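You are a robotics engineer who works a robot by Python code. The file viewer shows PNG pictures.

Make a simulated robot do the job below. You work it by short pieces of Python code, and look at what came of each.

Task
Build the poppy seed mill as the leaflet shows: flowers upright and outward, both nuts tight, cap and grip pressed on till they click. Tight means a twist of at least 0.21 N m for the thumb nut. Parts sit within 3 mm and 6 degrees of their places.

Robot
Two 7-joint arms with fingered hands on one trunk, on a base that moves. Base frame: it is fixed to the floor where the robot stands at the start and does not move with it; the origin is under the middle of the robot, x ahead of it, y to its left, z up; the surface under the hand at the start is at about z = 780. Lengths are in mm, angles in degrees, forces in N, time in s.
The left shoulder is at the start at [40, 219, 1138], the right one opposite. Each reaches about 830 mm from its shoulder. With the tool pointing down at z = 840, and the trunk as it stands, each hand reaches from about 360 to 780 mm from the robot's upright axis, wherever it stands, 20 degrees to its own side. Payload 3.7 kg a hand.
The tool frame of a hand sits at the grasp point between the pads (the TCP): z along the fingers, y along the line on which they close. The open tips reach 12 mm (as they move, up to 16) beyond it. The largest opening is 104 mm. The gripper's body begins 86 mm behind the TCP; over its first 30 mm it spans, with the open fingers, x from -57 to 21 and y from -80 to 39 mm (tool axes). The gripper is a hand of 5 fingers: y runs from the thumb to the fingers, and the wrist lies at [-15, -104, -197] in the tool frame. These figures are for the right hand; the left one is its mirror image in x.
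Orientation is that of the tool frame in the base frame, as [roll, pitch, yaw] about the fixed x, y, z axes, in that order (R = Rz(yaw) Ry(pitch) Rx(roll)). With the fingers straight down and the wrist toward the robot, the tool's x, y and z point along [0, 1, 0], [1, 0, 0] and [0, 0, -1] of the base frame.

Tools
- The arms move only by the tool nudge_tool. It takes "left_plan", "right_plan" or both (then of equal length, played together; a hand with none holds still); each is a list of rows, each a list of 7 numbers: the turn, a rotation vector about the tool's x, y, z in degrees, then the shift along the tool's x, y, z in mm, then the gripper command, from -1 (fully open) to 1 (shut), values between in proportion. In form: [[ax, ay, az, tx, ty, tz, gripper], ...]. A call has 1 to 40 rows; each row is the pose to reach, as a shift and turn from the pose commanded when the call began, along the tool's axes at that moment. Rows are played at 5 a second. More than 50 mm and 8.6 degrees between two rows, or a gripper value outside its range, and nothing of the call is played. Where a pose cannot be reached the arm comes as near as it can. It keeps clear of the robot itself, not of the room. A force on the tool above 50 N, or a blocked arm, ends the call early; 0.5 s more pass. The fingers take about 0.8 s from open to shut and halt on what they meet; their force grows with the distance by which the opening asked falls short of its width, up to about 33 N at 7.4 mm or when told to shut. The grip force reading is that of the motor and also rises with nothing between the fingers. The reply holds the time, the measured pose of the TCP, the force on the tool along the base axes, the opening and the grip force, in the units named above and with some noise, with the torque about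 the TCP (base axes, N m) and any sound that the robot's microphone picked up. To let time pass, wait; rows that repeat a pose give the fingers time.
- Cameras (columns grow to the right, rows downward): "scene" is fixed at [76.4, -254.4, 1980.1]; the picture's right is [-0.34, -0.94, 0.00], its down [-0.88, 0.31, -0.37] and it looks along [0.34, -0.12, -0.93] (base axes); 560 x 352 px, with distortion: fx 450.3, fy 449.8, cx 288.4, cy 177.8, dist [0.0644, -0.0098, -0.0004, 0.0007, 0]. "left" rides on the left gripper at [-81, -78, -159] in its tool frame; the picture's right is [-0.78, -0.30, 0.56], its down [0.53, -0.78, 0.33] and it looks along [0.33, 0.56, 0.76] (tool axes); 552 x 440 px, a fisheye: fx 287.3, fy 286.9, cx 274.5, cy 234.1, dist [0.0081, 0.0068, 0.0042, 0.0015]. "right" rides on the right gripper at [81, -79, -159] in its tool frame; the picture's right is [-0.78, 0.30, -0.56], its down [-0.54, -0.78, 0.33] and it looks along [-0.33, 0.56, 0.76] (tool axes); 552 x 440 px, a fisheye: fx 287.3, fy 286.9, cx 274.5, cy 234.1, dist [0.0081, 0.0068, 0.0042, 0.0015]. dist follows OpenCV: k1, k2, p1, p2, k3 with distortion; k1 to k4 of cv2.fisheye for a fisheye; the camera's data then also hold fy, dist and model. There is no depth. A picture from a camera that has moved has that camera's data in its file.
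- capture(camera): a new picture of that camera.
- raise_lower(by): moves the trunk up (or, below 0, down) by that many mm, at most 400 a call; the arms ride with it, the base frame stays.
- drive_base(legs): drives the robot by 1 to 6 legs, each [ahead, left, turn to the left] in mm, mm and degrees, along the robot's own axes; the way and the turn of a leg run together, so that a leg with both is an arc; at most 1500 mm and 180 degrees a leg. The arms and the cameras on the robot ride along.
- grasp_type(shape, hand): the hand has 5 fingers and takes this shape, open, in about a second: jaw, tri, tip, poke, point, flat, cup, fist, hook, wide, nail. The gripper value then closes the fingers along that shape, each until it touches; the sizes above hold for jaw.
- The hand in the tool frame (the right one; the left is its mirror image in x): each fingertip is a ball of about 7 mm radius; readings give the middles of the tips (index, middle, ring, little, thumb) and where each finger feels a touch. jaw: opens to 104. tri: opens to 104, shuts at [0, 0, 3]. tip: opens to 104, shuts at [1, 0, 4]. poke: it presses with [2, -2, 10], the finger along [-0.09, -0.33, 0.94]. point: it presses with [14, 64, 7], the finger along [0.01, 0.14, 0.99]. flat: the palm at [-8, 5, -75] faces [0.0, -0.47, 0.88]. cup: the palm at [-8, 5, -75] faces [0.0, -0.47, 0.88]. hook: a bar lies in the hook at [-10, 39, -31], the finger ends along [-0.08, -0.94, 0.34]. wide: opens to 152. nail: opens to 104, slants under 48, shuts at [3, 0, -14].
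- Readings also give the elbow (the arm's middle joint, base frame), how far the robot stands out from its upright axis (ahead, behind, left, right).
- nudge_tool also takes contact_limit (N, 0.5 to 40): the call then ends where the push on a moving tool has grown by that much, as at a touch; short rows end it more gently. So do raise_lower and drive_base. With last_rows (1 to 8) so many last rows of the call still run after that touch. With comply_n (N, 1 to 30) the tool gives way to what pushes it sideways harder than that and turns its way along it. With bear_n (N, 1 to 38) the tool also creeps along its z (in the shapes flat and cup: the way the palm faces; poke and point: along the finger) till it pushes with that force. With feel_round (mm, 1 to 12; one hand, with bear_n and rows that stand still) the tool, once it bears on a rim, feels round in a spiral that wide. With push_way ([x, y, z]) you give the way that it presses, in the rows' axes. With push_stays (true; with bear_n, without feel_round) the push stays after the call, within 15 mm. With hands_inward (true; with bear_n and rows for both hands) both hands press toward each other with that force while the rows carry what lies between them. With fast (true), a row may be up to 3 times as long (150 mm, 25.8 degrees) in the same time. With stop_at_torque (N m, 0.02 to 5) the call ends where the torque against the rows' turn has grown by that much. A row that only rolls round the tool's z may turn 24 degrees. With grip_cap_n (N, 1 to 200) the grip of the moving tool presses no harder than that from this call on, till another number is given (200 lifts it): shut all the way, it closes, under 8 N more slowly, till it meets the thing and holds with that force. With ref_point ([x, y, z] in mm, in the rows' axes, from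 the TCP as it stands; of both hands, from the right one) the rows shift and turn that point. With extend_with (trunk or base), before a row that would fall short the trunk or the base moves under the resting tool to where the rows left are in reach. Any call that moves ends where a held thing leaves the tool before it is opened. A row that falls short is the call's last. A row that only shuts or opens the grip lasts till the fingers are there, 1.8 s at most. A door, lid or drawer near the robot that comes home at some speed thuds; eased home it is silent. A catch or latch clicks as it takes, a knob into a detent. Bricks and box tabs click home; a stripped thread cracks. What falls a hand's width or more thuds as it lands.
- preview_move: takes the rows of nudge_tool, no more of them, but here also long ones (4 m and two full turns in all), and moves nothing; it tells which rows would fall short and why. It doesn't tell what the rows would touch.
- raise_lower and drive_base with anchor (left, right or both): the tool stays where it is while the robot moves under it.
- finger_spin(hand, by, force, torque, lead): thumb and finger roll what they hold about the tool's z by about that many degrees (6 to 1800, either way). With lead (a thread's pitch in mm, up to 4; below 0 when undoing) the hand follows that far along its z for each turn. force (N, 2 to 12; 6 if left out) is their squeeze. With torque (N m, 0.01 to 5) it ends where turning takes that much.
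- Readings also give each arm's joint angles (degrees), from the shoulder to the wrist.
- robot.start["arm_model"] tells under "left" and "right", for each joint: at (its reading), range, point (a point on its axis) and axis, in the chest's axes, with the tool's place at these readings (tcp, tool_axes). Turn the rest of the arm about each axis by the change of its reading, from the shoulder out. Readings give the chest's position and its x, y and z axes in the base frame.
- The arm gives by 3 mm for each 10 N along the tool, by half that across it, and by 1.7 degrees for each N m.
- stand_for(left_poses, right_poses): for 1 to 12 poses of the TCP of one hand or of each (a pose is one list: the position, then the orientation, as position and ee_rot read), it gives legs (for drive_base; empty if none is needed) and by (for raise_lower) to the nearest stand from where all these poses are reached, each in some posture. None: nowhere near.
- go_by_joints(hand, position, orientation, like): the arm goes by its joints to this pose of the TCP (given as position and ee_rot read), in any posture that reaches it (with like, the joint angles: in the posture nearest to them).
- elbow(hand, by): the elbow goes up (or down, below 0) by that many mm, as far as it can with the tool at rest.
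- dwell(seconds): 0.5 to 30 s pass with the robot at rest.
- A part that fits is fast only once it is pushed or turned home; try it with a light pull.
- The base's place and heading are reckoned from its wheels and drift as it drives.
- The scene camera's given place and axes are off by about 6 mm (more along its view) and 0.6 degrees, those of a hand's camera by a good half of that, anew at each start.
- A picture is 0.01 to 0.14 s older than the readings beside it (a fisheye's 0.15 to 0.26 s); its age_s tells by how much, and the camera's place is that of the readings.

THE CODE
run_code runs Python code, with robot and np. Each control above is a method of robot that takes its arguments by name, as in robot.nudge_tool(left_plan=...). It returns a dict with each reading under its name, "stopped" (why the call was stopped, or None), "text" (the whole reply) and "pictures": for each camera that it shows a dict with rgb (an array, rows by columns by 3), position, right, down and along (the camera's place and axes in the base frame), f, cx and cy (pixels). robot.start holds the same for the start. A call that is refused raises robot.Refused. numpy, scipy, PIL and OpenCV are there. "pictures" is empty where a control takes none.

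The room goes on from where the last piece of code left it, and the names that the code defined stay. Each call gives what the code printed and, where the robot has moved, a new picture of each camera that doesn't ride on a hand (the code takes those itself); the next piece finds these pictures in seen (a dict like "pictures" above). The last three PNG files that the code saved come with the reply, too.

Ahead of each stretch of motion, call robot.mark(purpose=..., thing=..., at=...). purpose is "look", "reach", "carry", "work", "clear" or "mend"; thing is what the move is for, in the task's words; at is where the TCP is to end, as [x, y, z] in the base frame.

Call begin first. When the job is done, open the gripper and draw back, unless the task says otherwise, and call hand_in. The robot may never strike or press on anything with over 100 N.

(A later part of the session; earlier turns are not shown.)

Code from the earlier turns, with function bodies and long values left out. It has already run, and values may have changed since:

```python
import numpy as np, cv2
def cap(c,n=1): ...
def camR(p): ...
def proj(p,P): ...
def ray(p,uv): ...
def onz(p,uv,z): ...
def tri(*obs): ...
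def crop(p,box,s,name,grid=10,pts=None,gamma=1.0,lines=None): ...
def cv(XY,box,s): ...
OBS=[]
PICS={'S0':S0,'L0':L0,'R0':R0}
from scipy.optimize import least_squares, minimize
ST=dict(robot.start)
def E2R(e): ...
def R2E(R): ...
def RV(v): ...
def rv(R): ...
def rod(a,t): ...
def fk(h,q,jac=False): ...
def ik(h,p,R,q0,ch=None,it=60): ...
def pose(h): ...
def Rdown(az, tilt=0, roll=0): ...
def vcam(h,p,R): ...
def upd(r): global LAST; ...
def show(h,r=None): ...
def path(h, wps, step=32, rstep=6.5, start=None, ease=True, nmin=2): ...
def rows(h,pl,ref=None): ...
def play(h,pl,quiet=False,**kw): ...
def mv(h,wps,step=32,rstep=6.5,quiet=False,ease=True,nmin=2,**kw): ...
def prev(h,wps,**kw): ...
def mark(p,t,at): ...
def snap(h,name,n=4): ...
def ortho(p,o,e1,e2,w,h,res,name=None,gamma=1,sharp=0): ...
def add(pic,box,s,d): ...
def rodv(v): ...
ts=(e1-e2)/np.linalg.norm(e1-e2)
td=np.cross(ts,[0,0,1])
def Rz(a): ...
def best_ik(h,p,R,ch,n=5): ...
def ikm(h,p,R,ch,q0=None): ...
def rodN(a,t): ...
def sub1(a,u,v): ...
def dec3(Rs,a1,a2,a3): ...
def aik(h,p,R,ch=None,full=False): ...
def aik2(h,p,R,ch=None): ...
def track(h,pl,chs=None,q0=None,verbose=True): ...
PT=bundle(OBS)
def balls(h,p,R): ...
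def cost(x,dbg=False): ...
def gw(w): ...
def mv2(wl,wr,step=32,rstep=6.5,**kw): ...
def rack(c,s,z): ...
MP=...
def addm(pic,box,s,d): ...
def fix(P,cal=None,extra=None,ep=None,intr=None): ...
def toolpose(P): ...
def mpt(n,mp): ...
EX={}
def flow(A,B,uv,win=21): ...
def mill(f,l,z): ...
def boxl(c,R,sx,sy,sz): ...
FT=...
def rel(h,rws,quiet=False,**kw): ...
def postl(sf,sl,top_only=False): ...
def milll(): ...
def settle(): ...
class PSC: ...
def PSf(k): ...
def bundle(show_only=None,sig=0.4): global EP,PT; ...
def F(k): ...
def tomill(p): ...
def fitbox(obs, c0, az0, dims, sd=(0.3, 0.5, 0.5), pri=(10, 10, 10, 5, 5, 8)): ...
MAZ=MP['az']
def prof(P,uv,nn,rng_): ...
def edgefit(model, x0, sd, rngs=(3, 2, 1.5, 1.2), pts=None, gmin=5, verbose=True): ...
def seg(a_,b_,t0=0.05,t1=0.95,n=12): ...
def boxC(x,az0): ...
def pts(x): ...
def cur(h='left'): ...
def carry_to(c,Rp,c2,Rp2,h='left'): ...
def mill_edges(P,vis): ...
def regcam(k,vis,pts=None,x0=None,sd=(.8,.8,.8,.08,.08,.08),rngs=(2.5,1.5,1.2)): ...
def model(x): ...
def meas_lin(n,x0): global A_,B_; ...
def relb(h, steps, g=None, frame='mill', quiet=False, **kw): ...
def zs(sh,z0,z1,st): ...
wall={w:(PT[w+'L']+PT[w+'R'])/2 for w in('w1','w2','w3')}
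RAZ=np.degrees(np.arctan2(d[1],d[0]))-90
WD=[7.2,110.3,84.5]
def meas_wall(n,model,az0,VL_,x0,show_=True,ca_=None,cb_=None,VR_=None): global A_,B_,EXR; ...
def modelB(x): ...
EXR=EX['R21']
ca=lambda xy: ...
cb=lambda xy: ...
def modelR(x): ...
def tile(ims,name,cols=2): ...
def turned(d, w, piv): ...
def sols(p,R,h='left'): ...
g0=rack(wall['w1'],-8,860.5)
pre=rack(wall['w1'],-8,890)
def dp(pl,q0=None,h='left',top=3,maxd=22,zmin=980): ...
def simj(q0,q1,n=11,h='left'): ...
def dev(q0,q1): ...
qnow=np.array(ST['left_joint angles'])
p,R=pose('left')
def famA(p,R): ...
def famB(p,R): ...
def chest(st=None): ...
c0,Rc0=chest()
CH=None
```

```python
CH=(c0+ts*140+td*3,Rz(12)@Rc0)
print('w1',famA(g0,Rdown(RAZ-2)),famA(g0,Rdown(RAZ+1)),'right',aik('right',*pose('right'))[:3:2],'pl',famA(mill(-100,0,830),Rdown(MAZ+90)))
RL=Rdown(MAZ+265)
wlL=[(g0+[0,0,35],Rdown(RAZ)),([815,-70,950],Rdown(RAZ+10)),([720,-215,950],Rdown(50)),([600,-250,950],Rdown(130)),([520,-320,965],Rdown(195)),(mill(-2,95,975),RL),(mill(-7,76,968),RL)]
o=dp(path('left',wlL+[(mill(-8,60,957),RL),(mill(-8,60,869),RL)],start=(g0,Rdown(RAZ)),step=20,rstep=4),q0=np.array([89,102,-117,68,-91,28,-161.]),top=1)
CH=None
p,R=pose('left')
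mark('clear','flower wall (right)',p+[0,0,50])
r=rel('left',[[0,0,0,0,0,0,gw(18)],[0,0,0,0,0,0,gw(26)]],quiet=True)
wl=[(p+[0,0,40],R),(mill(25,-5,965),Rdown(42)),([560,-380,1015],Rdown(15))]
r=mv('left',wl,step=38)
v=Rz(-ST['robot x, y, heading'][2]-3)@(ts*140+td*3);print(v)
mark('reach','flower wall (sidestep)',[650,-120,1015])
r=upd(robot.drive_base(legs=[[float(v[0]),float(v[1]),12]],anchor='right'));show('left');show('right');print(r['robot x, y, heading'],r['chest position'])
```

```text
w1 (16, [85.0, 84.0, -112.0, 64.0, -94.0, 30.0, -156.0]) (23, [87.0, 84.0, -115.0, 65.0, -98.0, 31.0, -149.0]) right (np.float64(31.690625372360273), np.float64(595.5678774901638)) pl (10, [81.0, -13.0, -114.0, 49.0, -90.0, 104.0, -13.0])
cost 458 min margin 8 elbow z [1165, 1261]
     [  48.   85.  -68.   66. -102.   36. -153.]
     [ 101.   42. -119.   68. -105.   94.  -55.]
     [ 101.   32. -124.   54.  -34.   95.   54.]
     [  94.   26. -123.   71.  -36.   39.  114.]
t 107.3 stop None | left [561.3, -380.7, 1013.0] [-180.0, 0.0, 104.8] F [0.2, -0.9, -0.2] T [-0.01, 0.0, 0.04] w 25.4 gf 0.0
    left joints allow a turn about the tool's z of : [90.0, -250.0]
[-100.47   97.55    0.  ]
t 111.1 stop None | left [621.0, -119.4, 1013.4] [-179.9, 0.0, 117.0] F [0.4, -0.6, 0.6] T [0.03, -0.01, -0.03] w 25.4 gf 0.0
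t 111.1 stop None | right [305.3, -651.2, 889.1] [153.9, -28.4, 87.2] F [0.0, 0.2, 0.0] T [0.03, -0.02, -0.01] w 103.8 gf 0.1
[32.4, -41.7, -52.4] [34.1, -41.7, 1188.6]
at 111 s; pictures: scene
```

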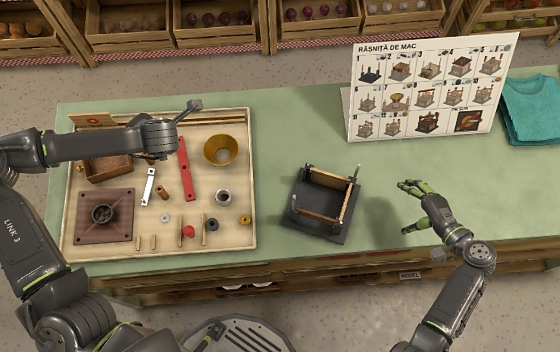

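```python
settle()
for P in PICS.values(): P['e1']=True
EP2=np.zeros(3)
_fix1=fix
def fix(P,cal=None,extra=None,ep=None,intr=None,ep2=None):
    Q=_fix1(P,cal,extra,ep,intr);e=EP2 if ep2 is None else ep2
    if P.get('e1') or P['name']=='scene':
        Rr=rodv([0,0,e[2]]);c0=np.array([410,-478,0.]);Q['position']=Rr@(Q['position']-c0)+c0+[e[0],e[1],0]
        for k in('right','down','along'): Q[k]=Rr@Q[k]
    return Q
snap('left','L27',8);snap('right','R27',8)
VR3=['Rzt','Rzp',('Fzt',.05,.7),'BRoo','FRio','BRio',('FRoi',.1,.9)]
regcam('R27',VR3,x0=EXR,sd=(3,3,3,.3,.3,.3),rngs=(4,3,2,1.2))
pre=rack(wall['w1'],-8,897);Rg=Rdown(RAZ)
wl=[([800,10,985],Rdown(RAZ+8)),(pre,Rg,gw(32))];prev('left',wl+[(g0,Rg)])
mark('reach','flower wall',pre)
r=mv('left',wl,step=36);settle();snap('left','L28',8);print(ST['left_joint angles'])
X=[PT[k] for k in PT if not k.startswith('m:')]
crop(F('L27'),(150,120,552,440),4,'a.png',pts=X,grid=20)
crop(F('L28'),(200,220,480,440),4,'b.png',gamma=0.8,pts=X,lines=boxl(wall['w1']-[0,0,42],Rz(RAZ),7,110,84),grid=20)
```

```text
x [-1.49 -0.91  0.53  0.01  0.29 -0.05] sd [0.79 1.26 0.62 0.18 0.15 0.19]
  edge res ['-0.2/0.1/12', '0.2/0.1/12', '0.1/0.3/12', '0.3/0.2/12', '1.2/0.1/12', '-0.4/0.1/12', '-0.2/0.1/12']
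14 every row is in reach
left fingertips at the last pose, as now bent (base frame): [[872.0, 37.0, 857.0], [876.0, 53.0, 857.0], [881.0, 69.0, 861.0], [886.0, 82.0, 873.0], [834.0, 53.0, 858.0]]
t 115.0 stop None | left [853.5, 48.3, 897.6] [-179.8, 0.2, 74.7] F [-0.3, 0.6, -0.1] T [0.01, -0.01, 0.01] w 31.4 gf 0.0
    left joints allow a turn about the tool's z of : [0.0, -90.0]
[107.6, 84.8, -129.0, 65.8, -95.0, 36.2, -154.4]
at 115 s; pictures: scene, a.png, b.png
```

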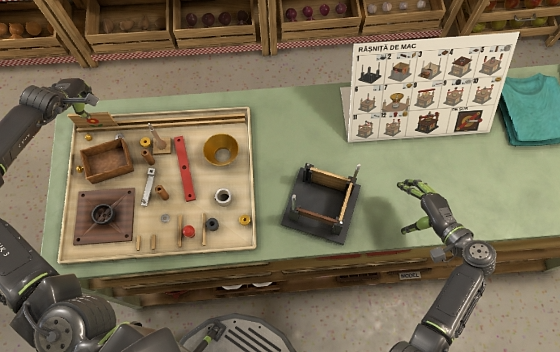

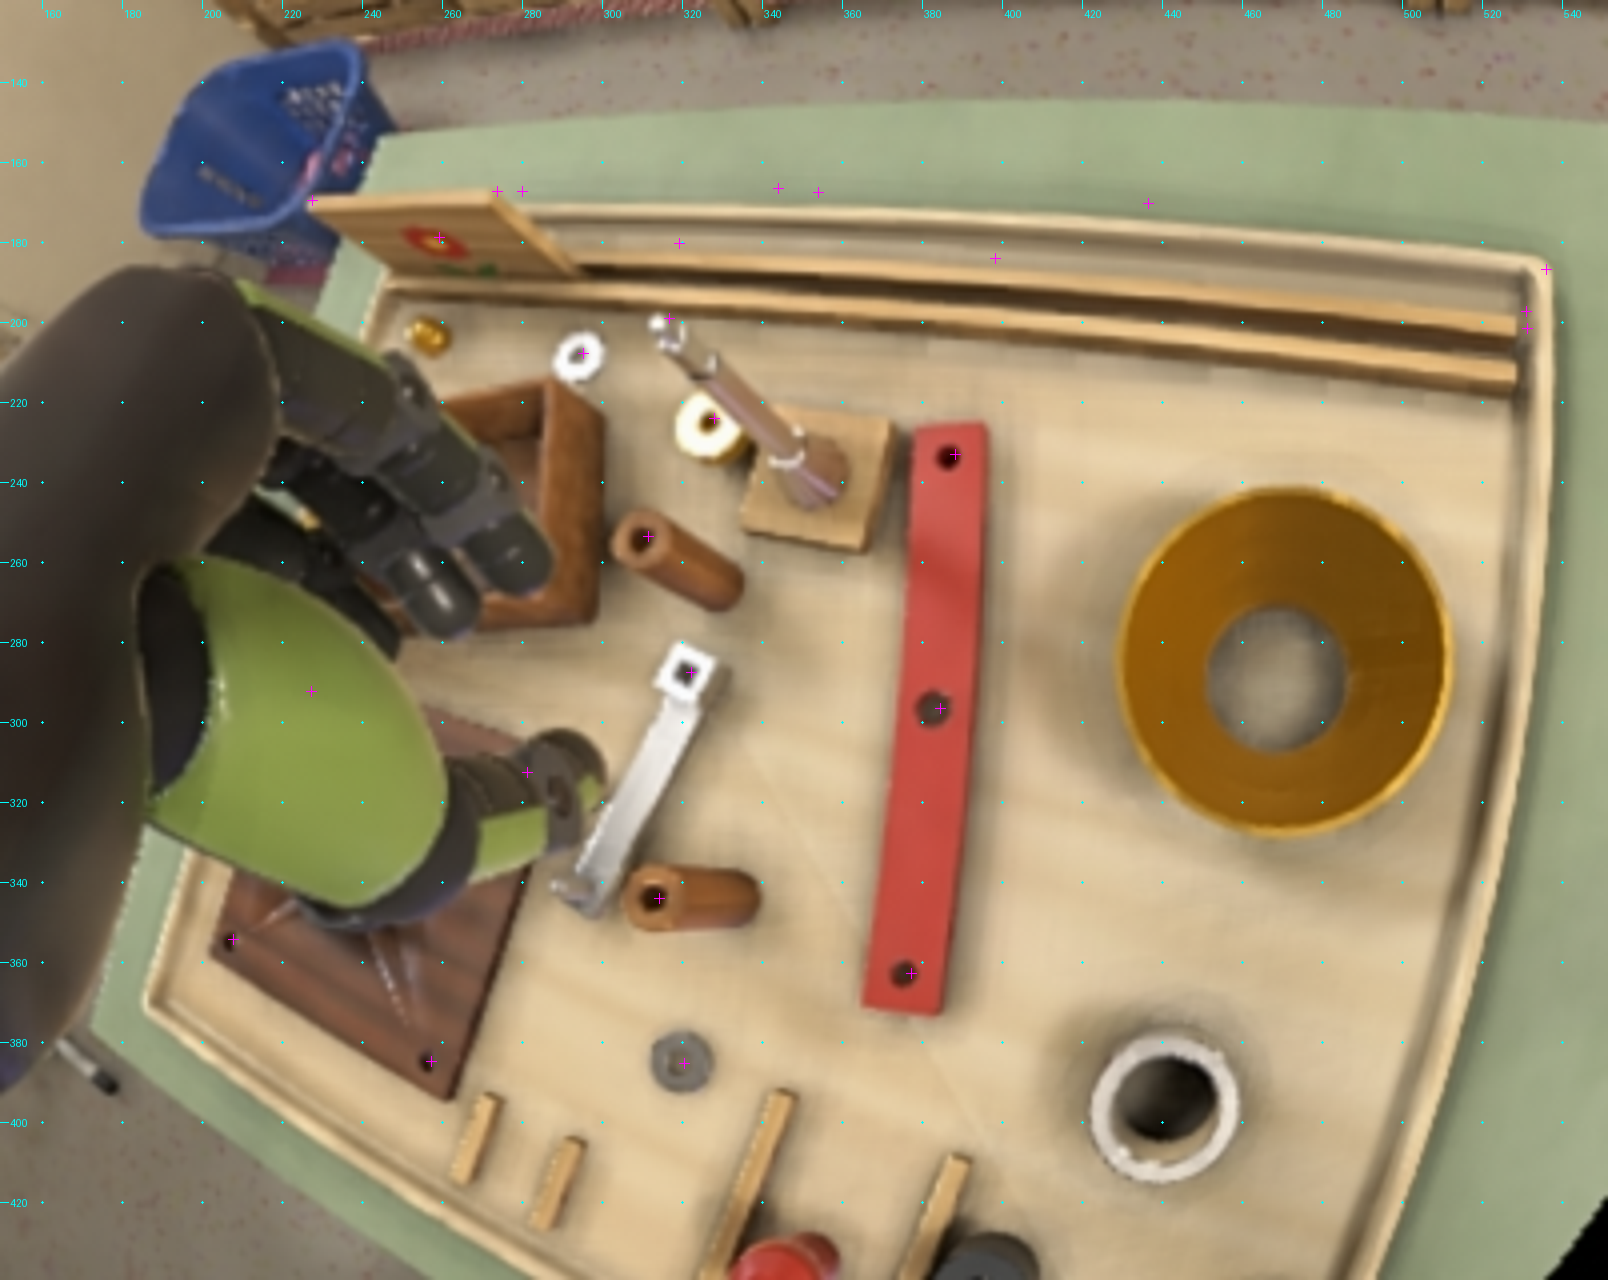

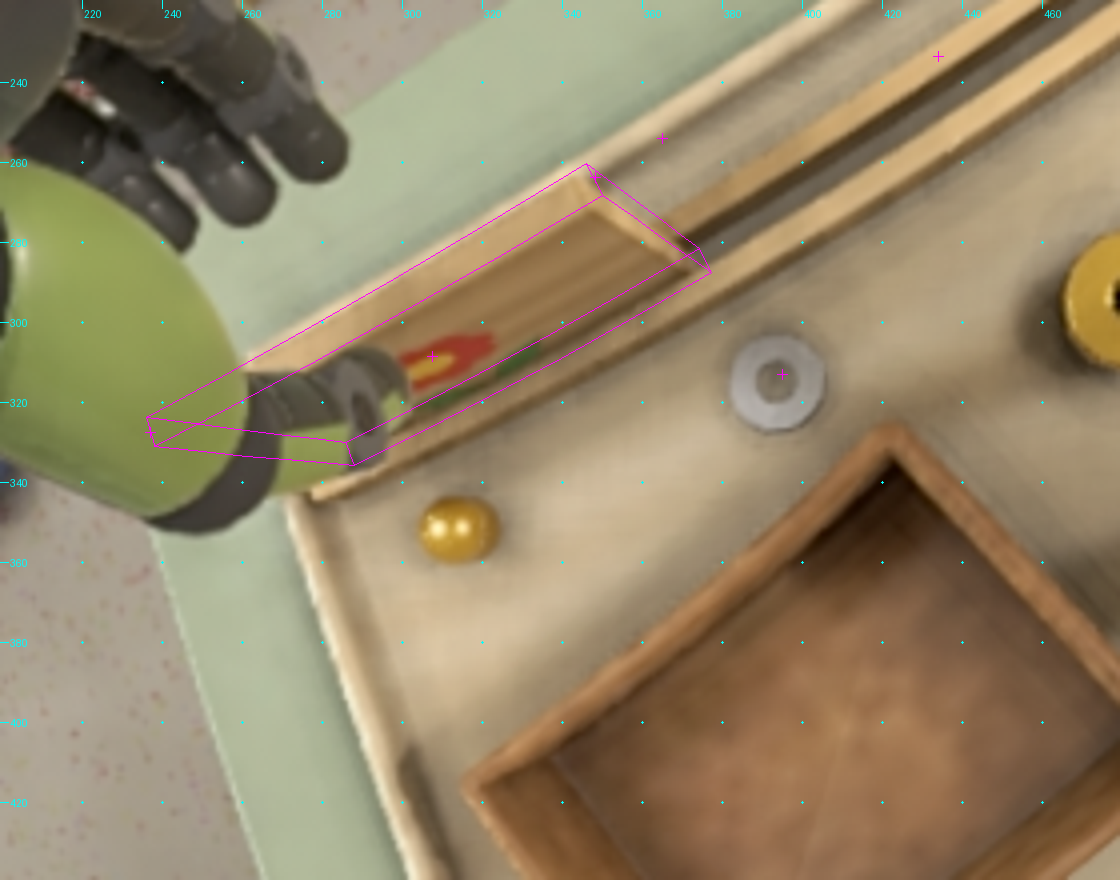

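```python
add('L27',(150,120),4,dict(br_far=(948,456),br_mid=(932,709),br_near=(903,974),nut1=(708,422),wash2=(579,355),sp1=(641,539),sp2=(653,899),crhub=(686,673),wash=(681,1063),tp_nr=(428,1062),tp_nl=(229,943),fl1=(435,242),shaft=(658,322),capT=(424,334)))
add('L28',(200,220),4,dict(wash2=(777,381),fl1=(428,366),capT=(450,529),w1R=(583,191)))
add('L16',(170,200),5,dict(br_far=(846,854),wash2=(220,968),fl2=(226,779),fl3=(709,544),nut1=(451,992)))
add('L20',(190,220),4,dict(nut1=(694,565),fl2=(479,364),fl1=(92,566),shaft=(790,556)))
def T2(X,e): return (np.array(X)-[410,-478,0])@rodv([0,0,e[2]]).T+[410+e[0],-478+e[1],0]
ob=[o for o in OBS if o[0] in('L27','L28') and o[1] in PT]
s=least_squares(lambda e:np.concatenate([proj(fix(PICS[o[0]]),T2(PT[o[1]],e))[0]-o[2] for o in ob]+[e/[3,3,.3]]),np.zeros(3),loss='soft_l1');print(s.x,np.std(s.fun))
EP2=s.x
for k in PT: PT[k]=T2(PT[k],EP2)
MP['cx'],MP['cy'],_=T2([MP['cx'],MP['cy'],0],EP2);MP['az']+=EP2[2]
bundle(['w1','cap','sp','nut','wash','br','tp','cr','sh','blk']);MAZ=MP['az']
wall={w:(PT[w+'L']+PT[w+'R'])/2 for w in('w1',)}
g0=rack(PT['w1R'],55.1-8,860.5);print(g0,rack(wall['w1'],-8,860.5))
```

```text
[0.37 1.95 0.11] 0.3596637895064069
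chi2 298 dof 428 EP [ 1.07 -0.15 -0.09]
scene [  5.51  -0.2  -10.48   0.01   0.06  -0.19] [2.51 2.58 2.86 0.13 0.12 0.09] [-0.07 -0.21  0.04]
left [ 0.92 -3.43 -5.34 -0.02  0.24  0.17] [0.44 0.42 1.16 0.11 0.12 0.07] [-0.12 -0.2  -0.28]
right [-0.39  0.78 -0.7  -0.11  0.14 -0.1 ] [0.84 0.81 1.15 0.11 0.11 0.08] [-0.18 -0.01  0.09]
cx=409.8(0.7) cy=-477.6(0.5) az=-37.8(0.1) hp=89.1(0.2) zp=793.8(1.1) zt=781.9(1.1) po=70.2(0.1) pi=48.7(0.1) zq=878.9(1.0) rr=63.0(0.1) zr=980.1(1.0) zn=890.0(1.0) g1=56.0(0.3) g2=63.4(0.3) gb=55.7(0.2) zl=842.8(1.1)
extra {'L10': [-0.7, 0.2, 0.1, -0.0, -0.1, -0.0], 'L3': [-0.9, 0.5, 0.1, -0.1, -0.0, -0.0], 'L6': [1.4, -1.6, 3.4, -0.1, -0.5, -0.3], 'R1': [-2.0, -1.1, 3.4, -0.0, 0.0, -0.1], 'R10': [0.7, 0.3, -0.5, -0.0, 0.1, 0.0]}
bad [('R0', 'm:rr,rr,zn', [1.2, -0.1]), ('R1', 'm:-pi,pi,zq', [-0.3, 1.2]), ('R4', 'linRf', [-1.3, 0.3]), ('L10', 'm:rr,-rr,zr', [-1.1, -0.2])]
tips [[-0.7, -0.5], [-0.0, -0.9], [1.4, -0.3], [0.2, 0.8]]
{'blk': [454.0, -175.5, 807.9], 'br_far': [734.8, -152.9, 794.9], 'br_mid': [645.8, -145.2, 795.4], 'br_near': [557.3, -137.9, 794.1], 'capT': [832.6, 92.8, 793.3], 'crhub': [661.4, -55.8, 802.7], 'nut1': [760.6, -60.1, 798.8], 'nut2': [437.6, -262.3, 799.1], 'shaft': [734.6, -102.9, 927.2], 'sp1': [698.1, -60.5, 851.3], 'sp2': [580.7, -71.7, 850.6], 'tp_fl': [657.6, 139.4, 792.6], 'tp_fr': [624.5, 18.3, 791.8], 'tp_nl': [535.9, 172.9, 792.2], 'tp_nr': [502.9, 51.4, 792.1], 'w1L': [870.4, 110.8, 867.7], 'w1R': [841.9, 4.2, 868.2], 'wash': [518.7, -56.6, 787.3], 'wash2': [806.4, 8.1, 788.2]}
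[854.12  49.73 860.5 ] [854.06  49.79 860.5 ]
at 115 s; pictures: none, as the robot has not moved
```

```python
for k in('L4','L6'):
    PICS[k+'f']={a_:b_ for a_,b_ in PICS[k].items() if a_!='e1'}
FT=[(k+'f' if not k.endswith('f') else k,t,uv) for k,t,uv in FT]
bundle(['w1','cap','sp','nut','wash','br','tp','cr','sh','blk']);MAZ=MP['az']
g0=rack(PT['w1R'],55.1-8,860)+Rz(RAZ)@[0.5,0,0]
mark('reach','flower wall',g0)
pl=path('left',[(g0,Rg,gw(24))],step=12);pl+=[(g0,Rg,1)]*2
r=play('left',pl,grip_cap_n=8);print(r['left_fingertips'])
RL=Rdown(MAZ+265)
wl=[(g0+[0,0,35],Rdown(RAZ)),([835,-55,945],Rdown(RAZ+10)),([750,-215,955],Rdown(45)),([620,-260,955],Rdown(125)),([520,-320,965],Rdown(190)),(mill(-2,98,975),RL),(mill(-7,77,968),RL)]
pl=path('left',wl,step=38,rstep=7.6,ease=False);print(len(pl));prev('left',wl)
for p_,R_,g_ in pl[:16]:
    ends=[p_+R_@[8+s_*55,-2,75] for s_ in(-1,0,1)];print(p_.round(),round(min(np.linalg.norm(e[:2]-PT['shaft'][:2]) for e in np.linspace(ends[0],ends[2],9))),round(ends[1][2]),end=' | ')
```

```text
chi2 288 dof 428 EP [ 0.96 -0.42 -0.08]
scene [  4.69   0.33 -11.19   0.01   0.02  -0.25] [2.51 2.58 2.86 0.13 0.12 0.09] [-0.07 -0.18  0.02]
left [-0.56 -1.9  -6.29 -0.03  0.18  0.11] [0.44 0.43 1.16 0.11 0.12 0.07] [-0.08 -0.18 -0.25]
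right [-1.31  0.02 -1.62 -0.08  0.1  -0.12] [0.84 0.8  1.15 0.11 0.11 0.08] [-0.18  0.02  0.08]
cx=409.6(0.7) cy=-475.9(0.5) az=-37.7(0.1) hp=89.1(0.2) zp=794.7(1.1) zt=782.8(1.1) po=70.2(0.1) pi=48.7(0.1) zq=879.8(1.0) rr=63.0(0.1) zr=981.0(1.0) zn=890.9(1.0) g1=56.0(0.3) g2=63.4(0.3) gb=55.7(0.2) zl=843.7(1.1)
extra {'L4': [-0.4, 0.1, 0.6, -0.0, -0.0, 0.2], 'L6': [1.3, -1.6, 3.5, -0.1, -0.5, -0.3], 'R1': [-1.9, -0.9, 2.7, -0.0, 0.1, -0.2], 'R2': [-0.4, 0.8, -0.1, 0.1, -0.3, -0.0], 'R3': [0.2, 0.3, -0.6, 0.0, -0.0, -0.0]}
bad [('R0', 'm:rr,rr,zn', [1.3, -0.1]), ('R1', 'm:-pi,pi,zq', [-0.4, 1.2]), ('R4', 'linRf', [-1.3, 0.3])]
tips [[-1.0, -0.3], [-0.1, -0.7], [1.2, -0.0], [0.0, 0.9]]
{'blk': [453.4, -174.0, 809.0], 'br_far': [734.1, -151.0, 795.9], 'br_mid': [645.0, -143.5, 796.6], 'br_near': [556.5, -136.3, 795.3], 'capT': [831.6, 94.7, 794.8], 'crhub': [660.4, -54.0, 803.8], 'nut1': [759.9, -58.2, 799.7], 'nut2': [437.1, -260.6, 800.1], 'shaft': [733.8, -101.0, 928.1], 'sp1': [697.1, -58.7, 852.4], 'sp2': [579.7, -70.1, 851.8], 'tp_fl': [656.4, 141.0, 793.8], 'tp_fr': [623.6, 20.0, 792.9], 'tp_nl': [534.8, 174.4, 793.5], 'tp_nr': [501.9, 52.8, 793.5], 'w1L': [869.4, 112.9, 868.7], 'w1R': [841.1, 6.4, 869.0], 'wash': [517.9, -55.1, 788.6], 'wash2': [805.6, 10.2, 789.1]}
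t 118.3 stop None | left [854.1, 50.5, 860.2] [179.8, -0.2, 75.0] F [-0.1, 0.1, 0.5] T [0.06, 0.03, -0.1] w 3.7 gf 7.7
    left_mean force : [-0.07, 0.78, 1.08]
    left_touch : [[-5.7, 0.7, 4.9], [10.4, 1.3, 3.7], [28.0, 0.9, 1.4], [43.0, 0.0, -9.6], [-0.3, -5.9, 2.4]]
    right_mean force : [-0.39, 0.02, 0.08]
    left joints allow a turn about the tool's z of : [0.0, -90.0]
[[-6.3, 6.4, 4.3], [11.0, 7.1, 4.0], [28.0, 5.9, 1.9], [43.2, 4.9, -11.9], [0.2, -12.8, 2.7]]
36
40 left hand would fall short: row 29, 30, 31, 32, 33, 34, 35, 36, 37, 38, 39, 40 (row 29: joint 7 at its end (1 is at the shoulder); short by 2.0 mm and 103.0 degrees; another posture of the arm reaches the last pose; with extend_with the robot looks for a place from which the rows are in reach)
left fingertips at the last pose, as now bent (base frame): [[443.0, -411.0, 963.0], [455.0, -423.0, 963.0], [468.0, -434.0, 966.0], [480.0, -443.0, 979.0], [460.0, -401.0, 964.0]]
[854.  52. 897.] 151 822 | [851.  31. 918.] 136 843 | [844. -11. 935.] 110 860 | [836. -51. 944.] 96 869 | [827. -80. 947.] 92 872 | [ 816. -109.  950.] 78 875 | [ 803. -138.  952.] 55 877 | [ 790. -165.  953.] 30 878 | [ 775. -188.  954.] 35 879 | [ 761. -205.  955.] 58 880 | [ 748. -216.  955.] 79 880 | [ 736. -223.  955.] 99 880 | [ 724. -228.  955.] 118 880 | [ 712. -233.  955.] 133 880 | [ 699. -236.  955.] 142 880 | [ 687. -240.  955.] 145 880 |
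at 118 s; pictures: scene
```

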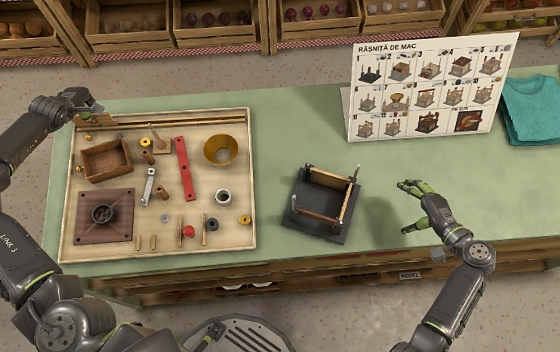

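```python
def rows(h,pl,ref=None):
    p0,R0_=ref or pose(h);out=[];last=np.zeros(3)
    for p,R,g in pl:
        w=rv(R0_.T@R);n=np.linalg.norm(w)
        if n>1e-6: w=min([w,w-360*w/n,w+360*w/n],key=lambda v:np.linalg.norm(v-last))
        last=w;out.append([*map(float,w),*map(float,R0_.T@(p-p0)),float(np.clip(g,-1,1))])
    return out
wl=[(g0+[0,0,35],Rdown(RAZ)),([835,-55,945],Rdown(RAZ+5)),([795,-190,955],Rdown(15)),([730,-245,955],Rdown(55)),([620,-260,955],Rdown(125)),([520,-320,965],Rdown(190)),(mill(-2,98,975),RL),(mill(-7,77,968),RL)]
pl=path('left',wl,step=40,rstep=7.8,ease=False);print(len(pl))
print(np.array(rows('left',pl))[-12:,:3].round(1).tolist())
print(robot.preview_move(left_plan=rows('left',pl))['text'])
print(robot.preview_move(left_plan=rows('left',pl[:20]))['text'])
```

```text
36
[[0.3, 0.2, -162.9], [0.3, 0.3, -170.5], [0.3, 0.3, -178.1], [0.3, 0.3, -185.8], [0.3, 0.4, -193.4], [0.3, 0.4, -201.0], [0.3, 0.5, -208.6], [0.3, 0.5, -216.2], [0.2, 0.5, -223.9], [0.2, 0.6, -231.5], [0.2, 0.7, -239.1], [0.2, 0.7, -242.3]]
every row is in reach
left fingertips at the last pose, as now bent (base frame): [[443.0, -411.0, 963.0], [455.0, -423.0, 963.0], [468.0, -434.0, 966.0], [480.0, -443.0, 979.0], [460.0, -401.0, 964.0]]
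every row is in reach
left fingertips at the last pose, as now bent (base frame): [[647.0, -248.0, 950.0], [631.0, -253.0, 950.0], [616.0, -259.0, 953.0], [602.0, -265.0, 966.0], [648.0, -267.0, 951.0]]
at 118 s; pictures: scene
```

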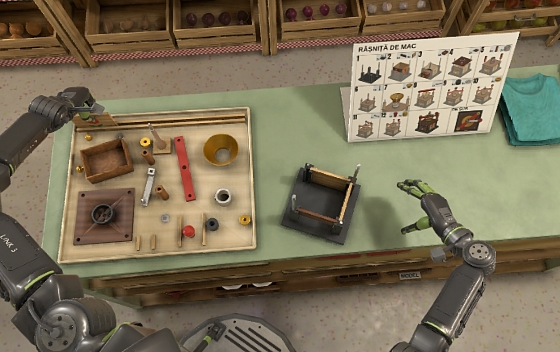

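```python
p,R=pose('left')
pl2=[(p+[0,0,6],R,1),(p+[0,0,18],R,1)]+pl[:-1]+[((pl[-2][0]+2*pl[-1][0])/3,pl[-1][1],1),pl[-1]]
mark('carry','flower wall (left)',wl[-1][0])
r=play('left',pl2);settle();print(ST['left_fingertips'],ST['left_joint angles'])
snap('left','L29',8);snap('right','R29',8)
p,R=pose('left');c=p+R@[8,-3,31];LL=boxl(c,Rz(MAZ+270),*WD)+milll()
crop(F('L29'),(180,150,430,420),4,'a.png',gamma=0.7,lines=LL,grid=20);crop(fix(PICS['R29'],extra=EX['R27']),(10,70,170,220),6,'b.png',gamma=0.65,lines=LL)
```

```text
t 127.1 stop None | left [452.0, -409.7, 966.6] [-179.9, 0.0, -42.9] F [0.2, 0.5, -1.2] T [0.0, 0.0, -0.01] w 3.1 gf 8.0
    left_touch : [[-7.0, 3.1, 3.3], [10.0, 1.3, 4.5], [27.4, -0.1, -0.5], None, [0.5, -6.2, 3.0]]
    left joints allow a turn about the tool's z of : [70.0, -30.0]
[[-6.0, 6.6, 4.2], [11.0, 7.1, 4.0], [28.0, 5.9, 1.9], [41.7, 3.1, -13.8], [0.2, -10.9, 3.0]] [108.8, 29.7, -126.8, 76.3, -31.2, 46.0, 116.5]
at 128 s; pictures: scene, a.png, b.png
```

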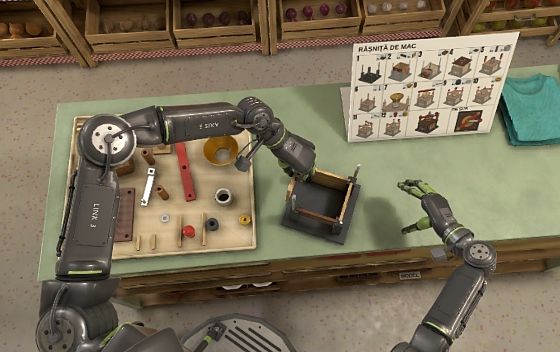

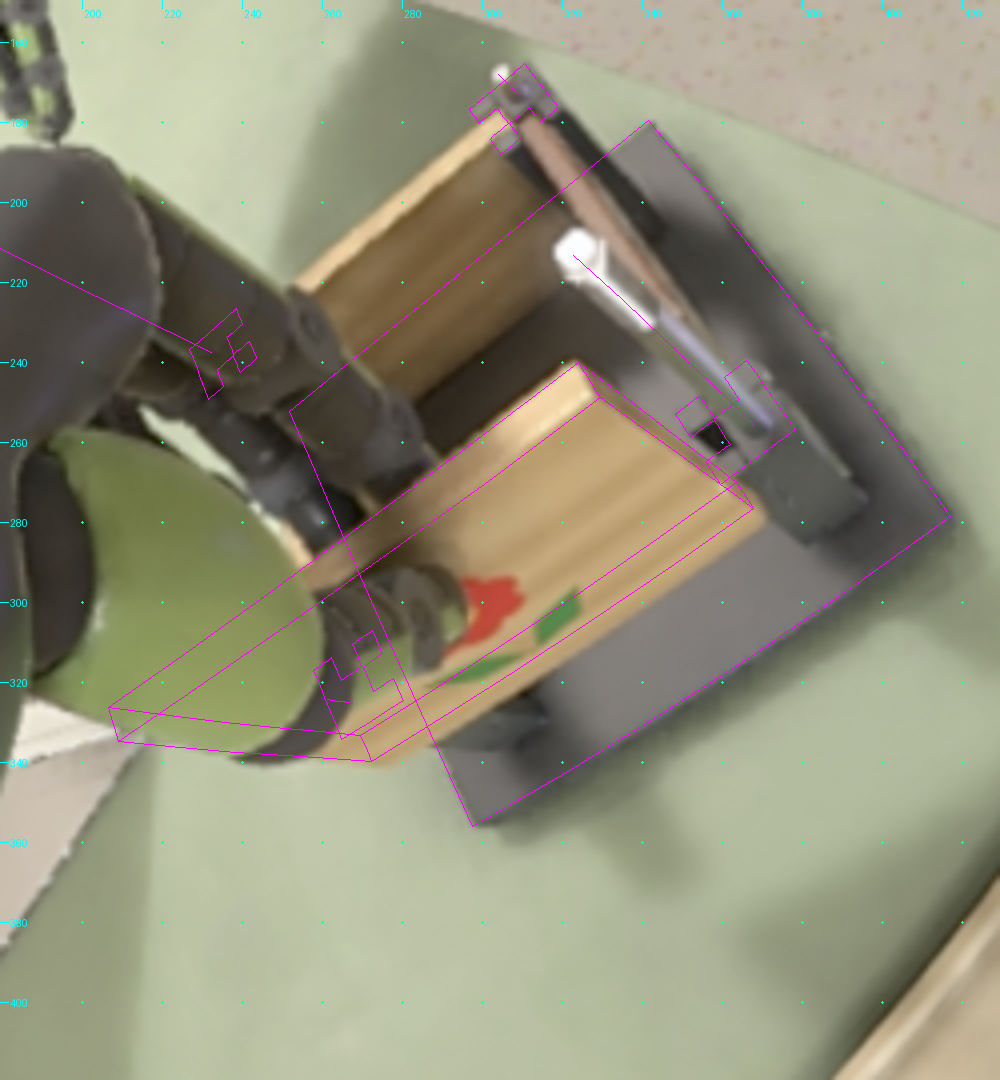

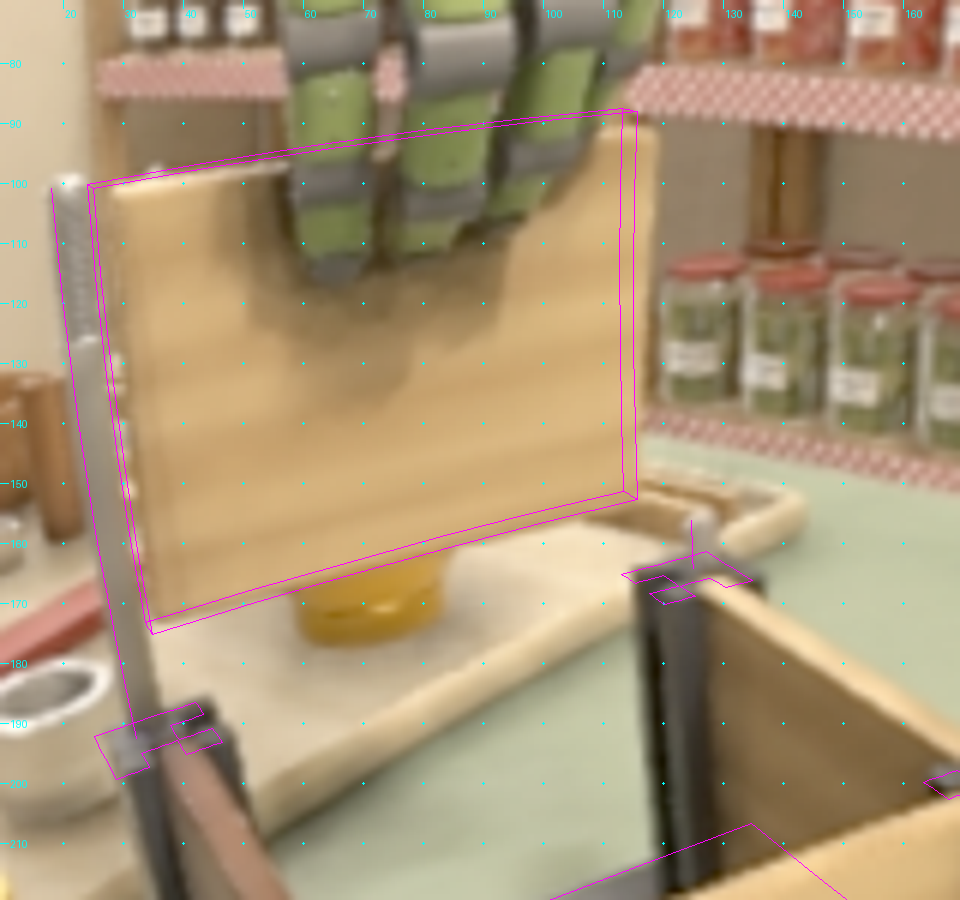

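```python
_me=mill_edges
def rodsil(P,c,r,z0,z1,n=10):
    v=np.array(c[:2])-fix(P)['position'][:2];t=np.array([-v[1],v[0],0])/np.linalg.norm(v)
    return [seg(np.r_[c[:2],z0]+s*r*t,np.r_[c[:2],z1]+s*r*t,0,1,n) for s in(-1,1)]
def mill_edges(P,vis):
    E_=_me(P,[v for v in vis if not(isinstance(v,tuple) and v[0].startswith('rod'))])
    for v in vis:
        if isinstance(v,tuple) and v[0].startswith('rod'):
            s=1 if v[0]=='rodBR' else -1;E_+=rodsil(P,mill(s*MP['rr'],-s*MP['rr'],0),3.9,v[1],v[2])
    return E_
VR3=['Rzt','Rzp',('Fzt',.05,.7),'BRoo','FRio',('FRoi',.1,.9),('rodBR',890,950),('rodFL',885,905),('BLio',.75,.97),'FLoi']
VLL=[('Lzt',.05,.95),('Fzp',.2,.95),('FLoo',.1,.9),('FRoi',.1,.5)]
B_=regcam('R29',VR3,sd=(1.5,1.5,1.5,.12,.12,.12),rngs=(3,2,1.2));EXR=EX['R29']
A_=regcam('L29',VLL,pts={'-rr,-rr,zn':cv((500,73),(180,150),4),'-rr,rr,zr':cv((577,252),(180,150),4)})
ca=lambda xy:cv(xy,(180,150),4);cb=lambda xy:cv(xy,(10,70),6)
c,Rp,dims=fitbox([(A_,(1,-1,1),ca((580,361))),(A_,(-1,-1,-1),ca((768,519))),(A_,(-1,1,-1),ca((386,767))),(B_,(1,1,1),cb((660,126))),(B_,(1,-1,1),cb((115,196))),(B_,(1,-1,-1),cb((172,630)))],[0,80,936],270,WD,sd=(.1,.2,.3))
def modelL(x):
    C,_,_=boxC(x,270)
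    return [(A_,seg(C(1,-1,1),C(1,1,1),.02,.3)),(A_,seg(C(-1,-1,-1),C(-1,1,-1),.12,.95)),(A_,seg(C(1,-1,1),C(1,-1,-1),.1,.8)),(A_,seg(C(-1,1,1),C(-1,1,-1),.75,.95,5)),(A_,seg(C(-1,-1,1),C(-1,1,1),.02,.3)),
      (B_,seg(C(1,1,1),C(1,1,-1),.05,.9)),(B_,seg(C(1,-1,-1),C(1,1,-1),.15,.8)),(B_,seg(C(1,-1,1),C(1,1,1),.03,.25,5))]
x=edgefit(modelL,np.r_[tomill(c),rv(Rz(MAZ+270).T@Rp),dims],[10,10,10,5,5,5,.1,.2,.3]);C,c,Rp=boxC(x,270)
tp,tR=carry_to(c,Rp,mill(0,59.8,880+42.3+3.5),Rz(MAZ+270));print(tomill(tp),R2E(tR))
r=mv('left',[(tp+Rz(MAZ)@[0,6,10],tR),(tp,tR)],step=7,rstep=2.5);settle();print(ST['left_fingertips'])
x,c,Rp=meas_wall('30',modelL,270,VLL+[('rodFL',900,945)],[0,59.8,925.8,0,0,0],cb_=(10,85,150,205),VR_=VR3[:7]+VR3[8:])
```

```text
x [-1.2   0.2   0.94  0.12 -0.09 -0.07] sd [0.38 0.63 0.52 0.09 0.08 0.08]
  edge res ['-0.3/0.1/12', '0.2/0.2/12', '-0.3/0.4/12', '0.3/0.2/12', '1.1/0.1/12', '-0.4/0.1/12', '0.1/0.2/12', '-0.1/0.2/11', '-0.1/0.4/10', '-0.2/0.1/10', '0.4/0.1/10', '0.5/0.2/10']
x [-0.33  1.01 -0.7  -0.13 -0.01 -0.01] sd [0.42 0.44 0.65 0.07 0.07 0.07]
  edge res ['0.0/0.4/10', '-0.1/0.3/12', '-0.2/0.6/12', '0.2/0.1/12']
centre [  2.33  82.21 932.77] rot [-0.69  3.33 -0.6 ] dims [  7.21 110.32  84.61] sd [0.17 0.24 0.25 0.16 0.31 0.26 0.1  0.18 0.26] res [-0.6  0.2 -0.7  0.4 -0.5  0.1 -0.7  0.3 -0.3  0.3 -1.7  0.6]
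x [  2.01  83.03 933.73  -2.15   3.82  -0.93   7.29 110.55  84.61] sd [0.14 0.11 0.18 0.27 0.19 0.21 0.09 0.17 0.24]
  edge res ['0.1/0.2/12', '-0.1/0.2/12', '-0.3/0.5/12', '-0.1/0.3/5', '-0.4/0.7/12', '-0.3/0.3/12', '0.0/0.5/12', '-0.1/0.2/5']
[-10.08  57.14 958.46] [176.47  -2.45 -41.89]
t 129.1 stop None | left [436.2, -425.7, 959.3] [176.5, -2.5, -41.8] F [0.6, 0.2, -0.4] T [-0.02, 0.01, -0.04] w 2.5 gf 7.6
    left_touch : [[-5.9, 2.6, 4.0], [9.7, 0.1, 3.7], [27.4, 0.0, 0.1], None, [-0.4, -6.2, 3.3]]
    left joints allow a turn about the tool's z of : [70.0, -30.0]
[[-6.0, 6.6, 4.2], [11.0, 7.1, 4.0], [27.1, 5.7, -0.2], [41.7, 3.1, -13.8], [0.3, -11.6, 3.3]]
x [-1.43  0.26  1.48  0.11 -0.09 -0.05] sd [0.32 0.42 0.41 0.07 0.06 0.06]
  edge res ['-0.2/0.1/12', '0.2/0.2/12', '-0.1/0.3/12', '0.2/0.1/12', '1.3/0.1/12', '-0.2/0.1/12', '0.2/0.2/12', '-0.0/0.4/12', '-0.1/0.5/10', '-0.2/0.2/10']
x [ 0.32  0.12  0.26 -0.16 -0.1   0.02] sd [0.52 0.41 0.7  0.06 0.07 0.07]
  edge res ['0.1/0.3/10', '-0.6/0.3/12', '-0.0/0.7/11', '0.6/0.4/10', '-0.1/0.7/7', '-0.9/0.2/10']
x [  1.76  59.42 924.99   0.92  -1.34   0.98   7.16 110.03  84.93] sd [0.15 0.12 0.18 0.26 0.18 0.23 0.09 0.17 0.24]
  edge res ['-0.0/0.2/12', '0.0/0.1/12', '0.1/0.4/12', '-0.4/0.9/4', '0.2/0.4/11', '0.3/0.2/12', '0.3/0.3/12', '-0.3/0.2/5']
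bottom ends [-52.56  57.48 881.67] [ 57.45  59.39 883.42]
at 130 s; pictures: scene, a.png, b.png
```

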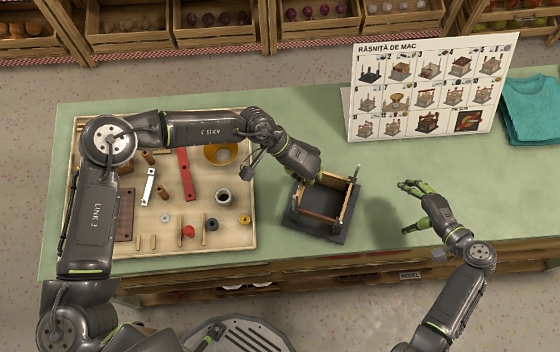

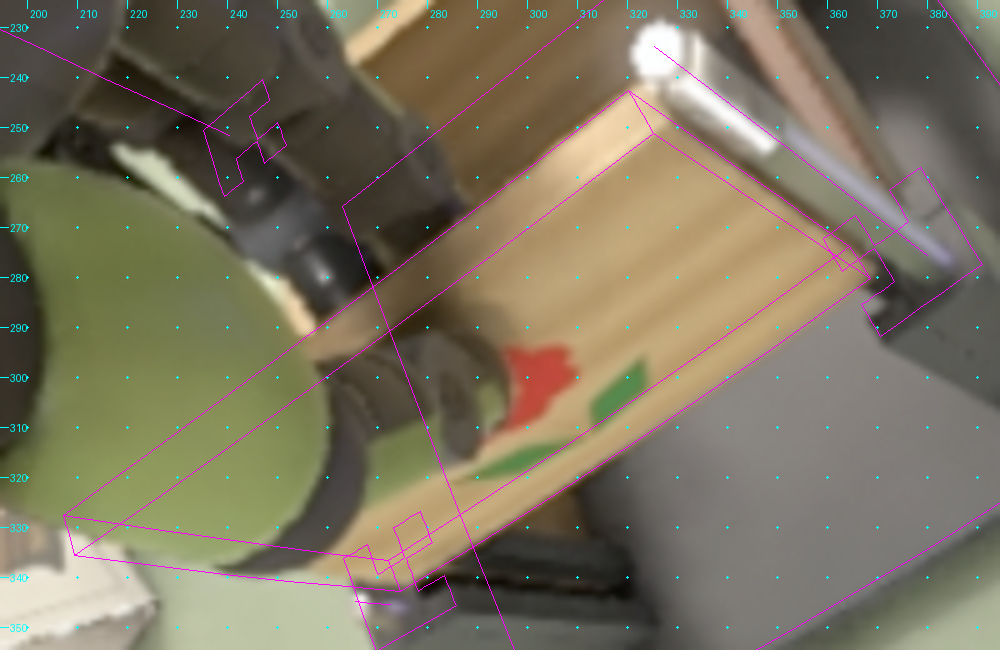

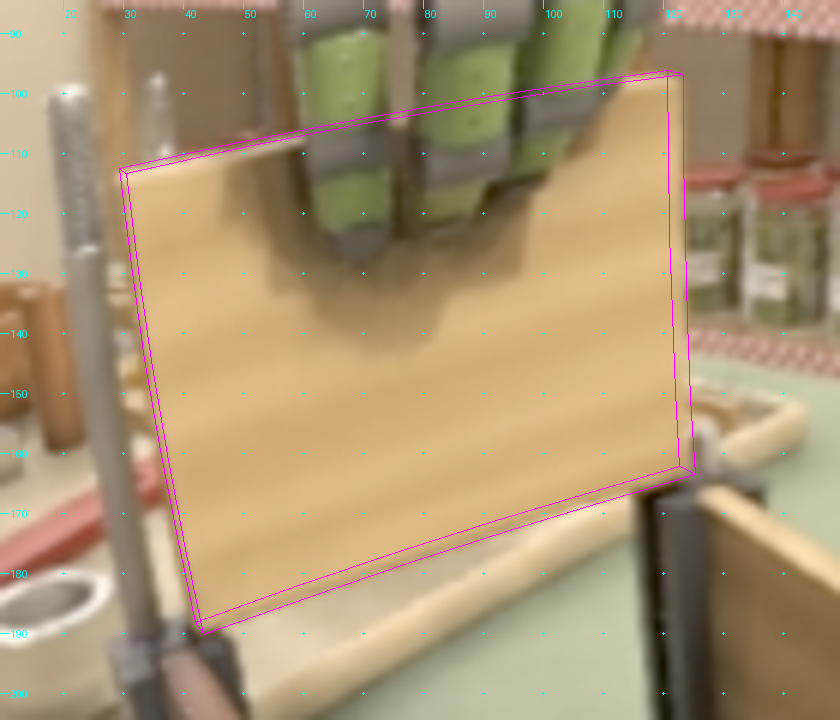

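```python
tp,tR=carry_to(c,Rp,mill(0,59.8,880+42.3+3),Rz(MAZ+270));print(tomill(tp),R2E(tR))
r=mv('left',[(tp,tR)],step=2,rstep=1);settle();print(ST['left_fingertips'])
VLL=[('Lzt',.05,.95),('Fzp',.3,.9),('FLoo',.1,.9),('FRoi',.1,.5),('rodFL',890,945),('BLoo',.1,.9)]
x,c,Rp=meas_wall('31',modelL,270,VLL,[0,59.8,925.3,0,0,0],show_=False,VR_=VR3[:7]+VR3[8:])
LL=boxl(c,Rp,*x[6:9])+milll()
im1=crop(A_,(352,255,397,300),11,None,gamma=0.6,lines=LL);im2=crop(A_,(255,322,300,362),11,None,gamma=0.6,lines=LL)
im3=crop(B_,(20,170,62,207),12,None,gamma=0.6,lines=LL);im4=crop(B_,(102,145,142,180),12,None,gamma=0.6,lines=LL)
tile([im1,im2,im3,im4],'a.png')
```

```text
[-10.8   55.84 959.9 ] [177.76  -1.48 -42.83]
t 130.5 stop None | left [436.1, -426.1, 960.4] [177.7, -1.2, -42.3] F [0.2, -0.2, -0.8] T [0.0, -0.03, 0.01] w 2.0 gf 8.0
    left_touch : [[-5.6, 2.0, 3.7], [9.6, 0.8, 3.8], [26.6, -0.4, -0.3], None, [0.3, -6.3, 3.0]]
    left joints allow a turn about the tool's z of : [70.0, -30.0]
[[-6.0, 6.6, 4.2], [11.0, 7.1, 4.0], [26.8, 6.5, 0.9], [41.7, 3.1, -13.8], [-0.3, -11.5, 2.4]]
x [-1.4   0.44  1.72  0.1  -0.11 -0.03] sd [0.32 0.42 0.41 0.07 0.06 0.06]
  edge res ['-0.3/0.1/12', '0.2/0.2/12', '-0.0/0.4/12', '0.2/0.2/12', '1.3/0.1/12', '-0.2/0.1/12', '0.2/0.3/12', '0.0/0.5/12', '-0.1/0.4/10', '-0.2/0.1/10']
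x [-0.87 -0.64  0.87 -0.05 -0.16 -0.  ] sd [0.52 0.4  0.64 0.06 0.07 0.08]
  edge res ['0.0/0.7/9', '-0.1/0.5/12', '0.1/0.6/8', '0.9/0.5/12', '0.0/0.3/12', '-0.6/0.6/8', '-0.2/0.2/10']
x [ -0.4   59.79 925.88  -0.2   -3.41   0.96   7.21 110.44  84.67] sd [0.18 0.14 0.17 0.28 0.2  0.25 0.1  0.18 0.24]
  edge res ['-0.1/0.3/11', '-0.0/0.1/12', '-0.2/0.4/12', '0.3/0.7/5', '-0.3/1.1/2', '-0.1/0.8/12', '0.1/0.2/12', '-0.2/0.2/5']
bottom ends [-55.74  56.36 883.84] [ 54.68  58.19 883.39]
at 131 s; pictures: scene, a.png
```

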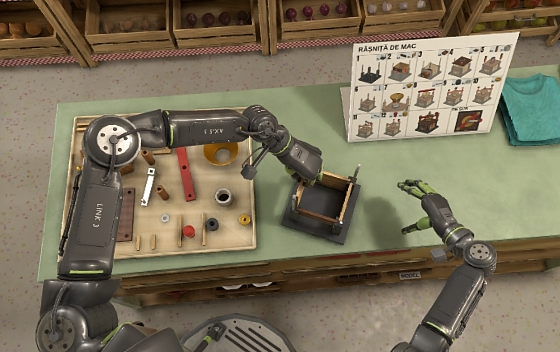

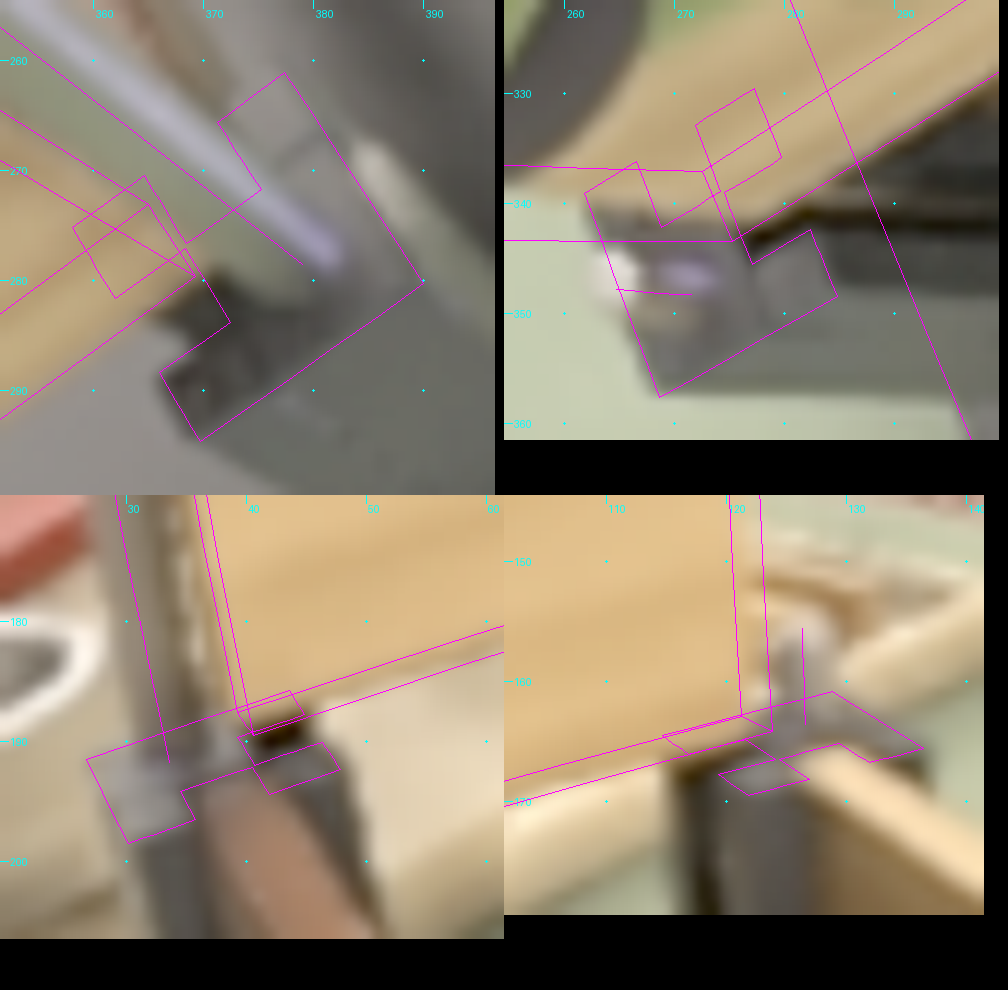

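```python
def modelL(x):
    C,_,_=boxC(x,270)
    return [(A_,seg(C(1,-1,1),C(1,1,1),.02,.3)),(A_,seg(C(-1,-1,-1),C(-1,1,-1),.12,.95)),(A_,seg(C(-1,1,1),C(-1,1,-1),.7,.92,6)),(A_,seg(C(-1,-1,1),C(-1,1,1),.02,.25)),
      (B_,seg(C(1,1,1),C(1,1,-1),.05,.85)),(B_,seg(C(1,-1,-1),C(1,1,-1),.15,.8)),(B_,seg(C(1,-1,1),C(1,1,1),.03,.25,5)),(B_,seg(C(-1,-1,1),C(-1,-1,-1),.05,.9))]
for x0 in([-.5,57.5,926,0,0,1],[-.5,58.5,926,0,-1.5,1]):
    x=edgefit(modelL,np.r_[x0,WD],[10,10,10,5,5,5,.1,.2,.3],rngs=(4,3,2,1.2));C,c,Rp=boxC(x,270);print(tomill(C(0,-1,-1)),tomill(C(0,1,-1)))
LL=boxl(c,Rp,*x[6:9])
crop(A_,(235,225,395,360),6,'a.png',gamma=0.7,lines=LL);crop(B_,(15,88,135,198),7,'b.png',gamma=0.65,lines=LL)
```

```text
x [ -2.51  57.24 925.94  -1.65   0.09   0.44   7.24 110.31  84.65] sd [0.2  0.11 0.19 0.3  0.18 0.19 0.09 0.18 0.23]
  edge res ['0.1/0.2/12', '-0.0/0.1/12', '-0.1/0.2/6', '-0.1/0.2/12', '-0.2/0.5/12', '-0.1/0.4/12', '-0.1/0.3/5', '-0.4/1.1/12']
[-58.86  56.87 885.22] [ 51.41  57.72 882.05]
x [ -2.76  57.25 926.06  -1.46   0.11   0.46   7.25 110.43  84.66] sd [0.18 0.11 0.19 0.28 0.18 0.19 0.09 0.17 0.23]
  edge res ['0.1/0.2/12', '-0.1/0.2/12', '-0.0/0.2/6', '-0.1/0.2/12', '-0.4/0.5/12', '-0.1/0.6/12', '-0.2/0.3/5', '0.0/0.9/11']
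[-59.03  56.89 885.15] [ 51.36  57.77 882.35]
at 131 s; pictures: a.png, b.png
```

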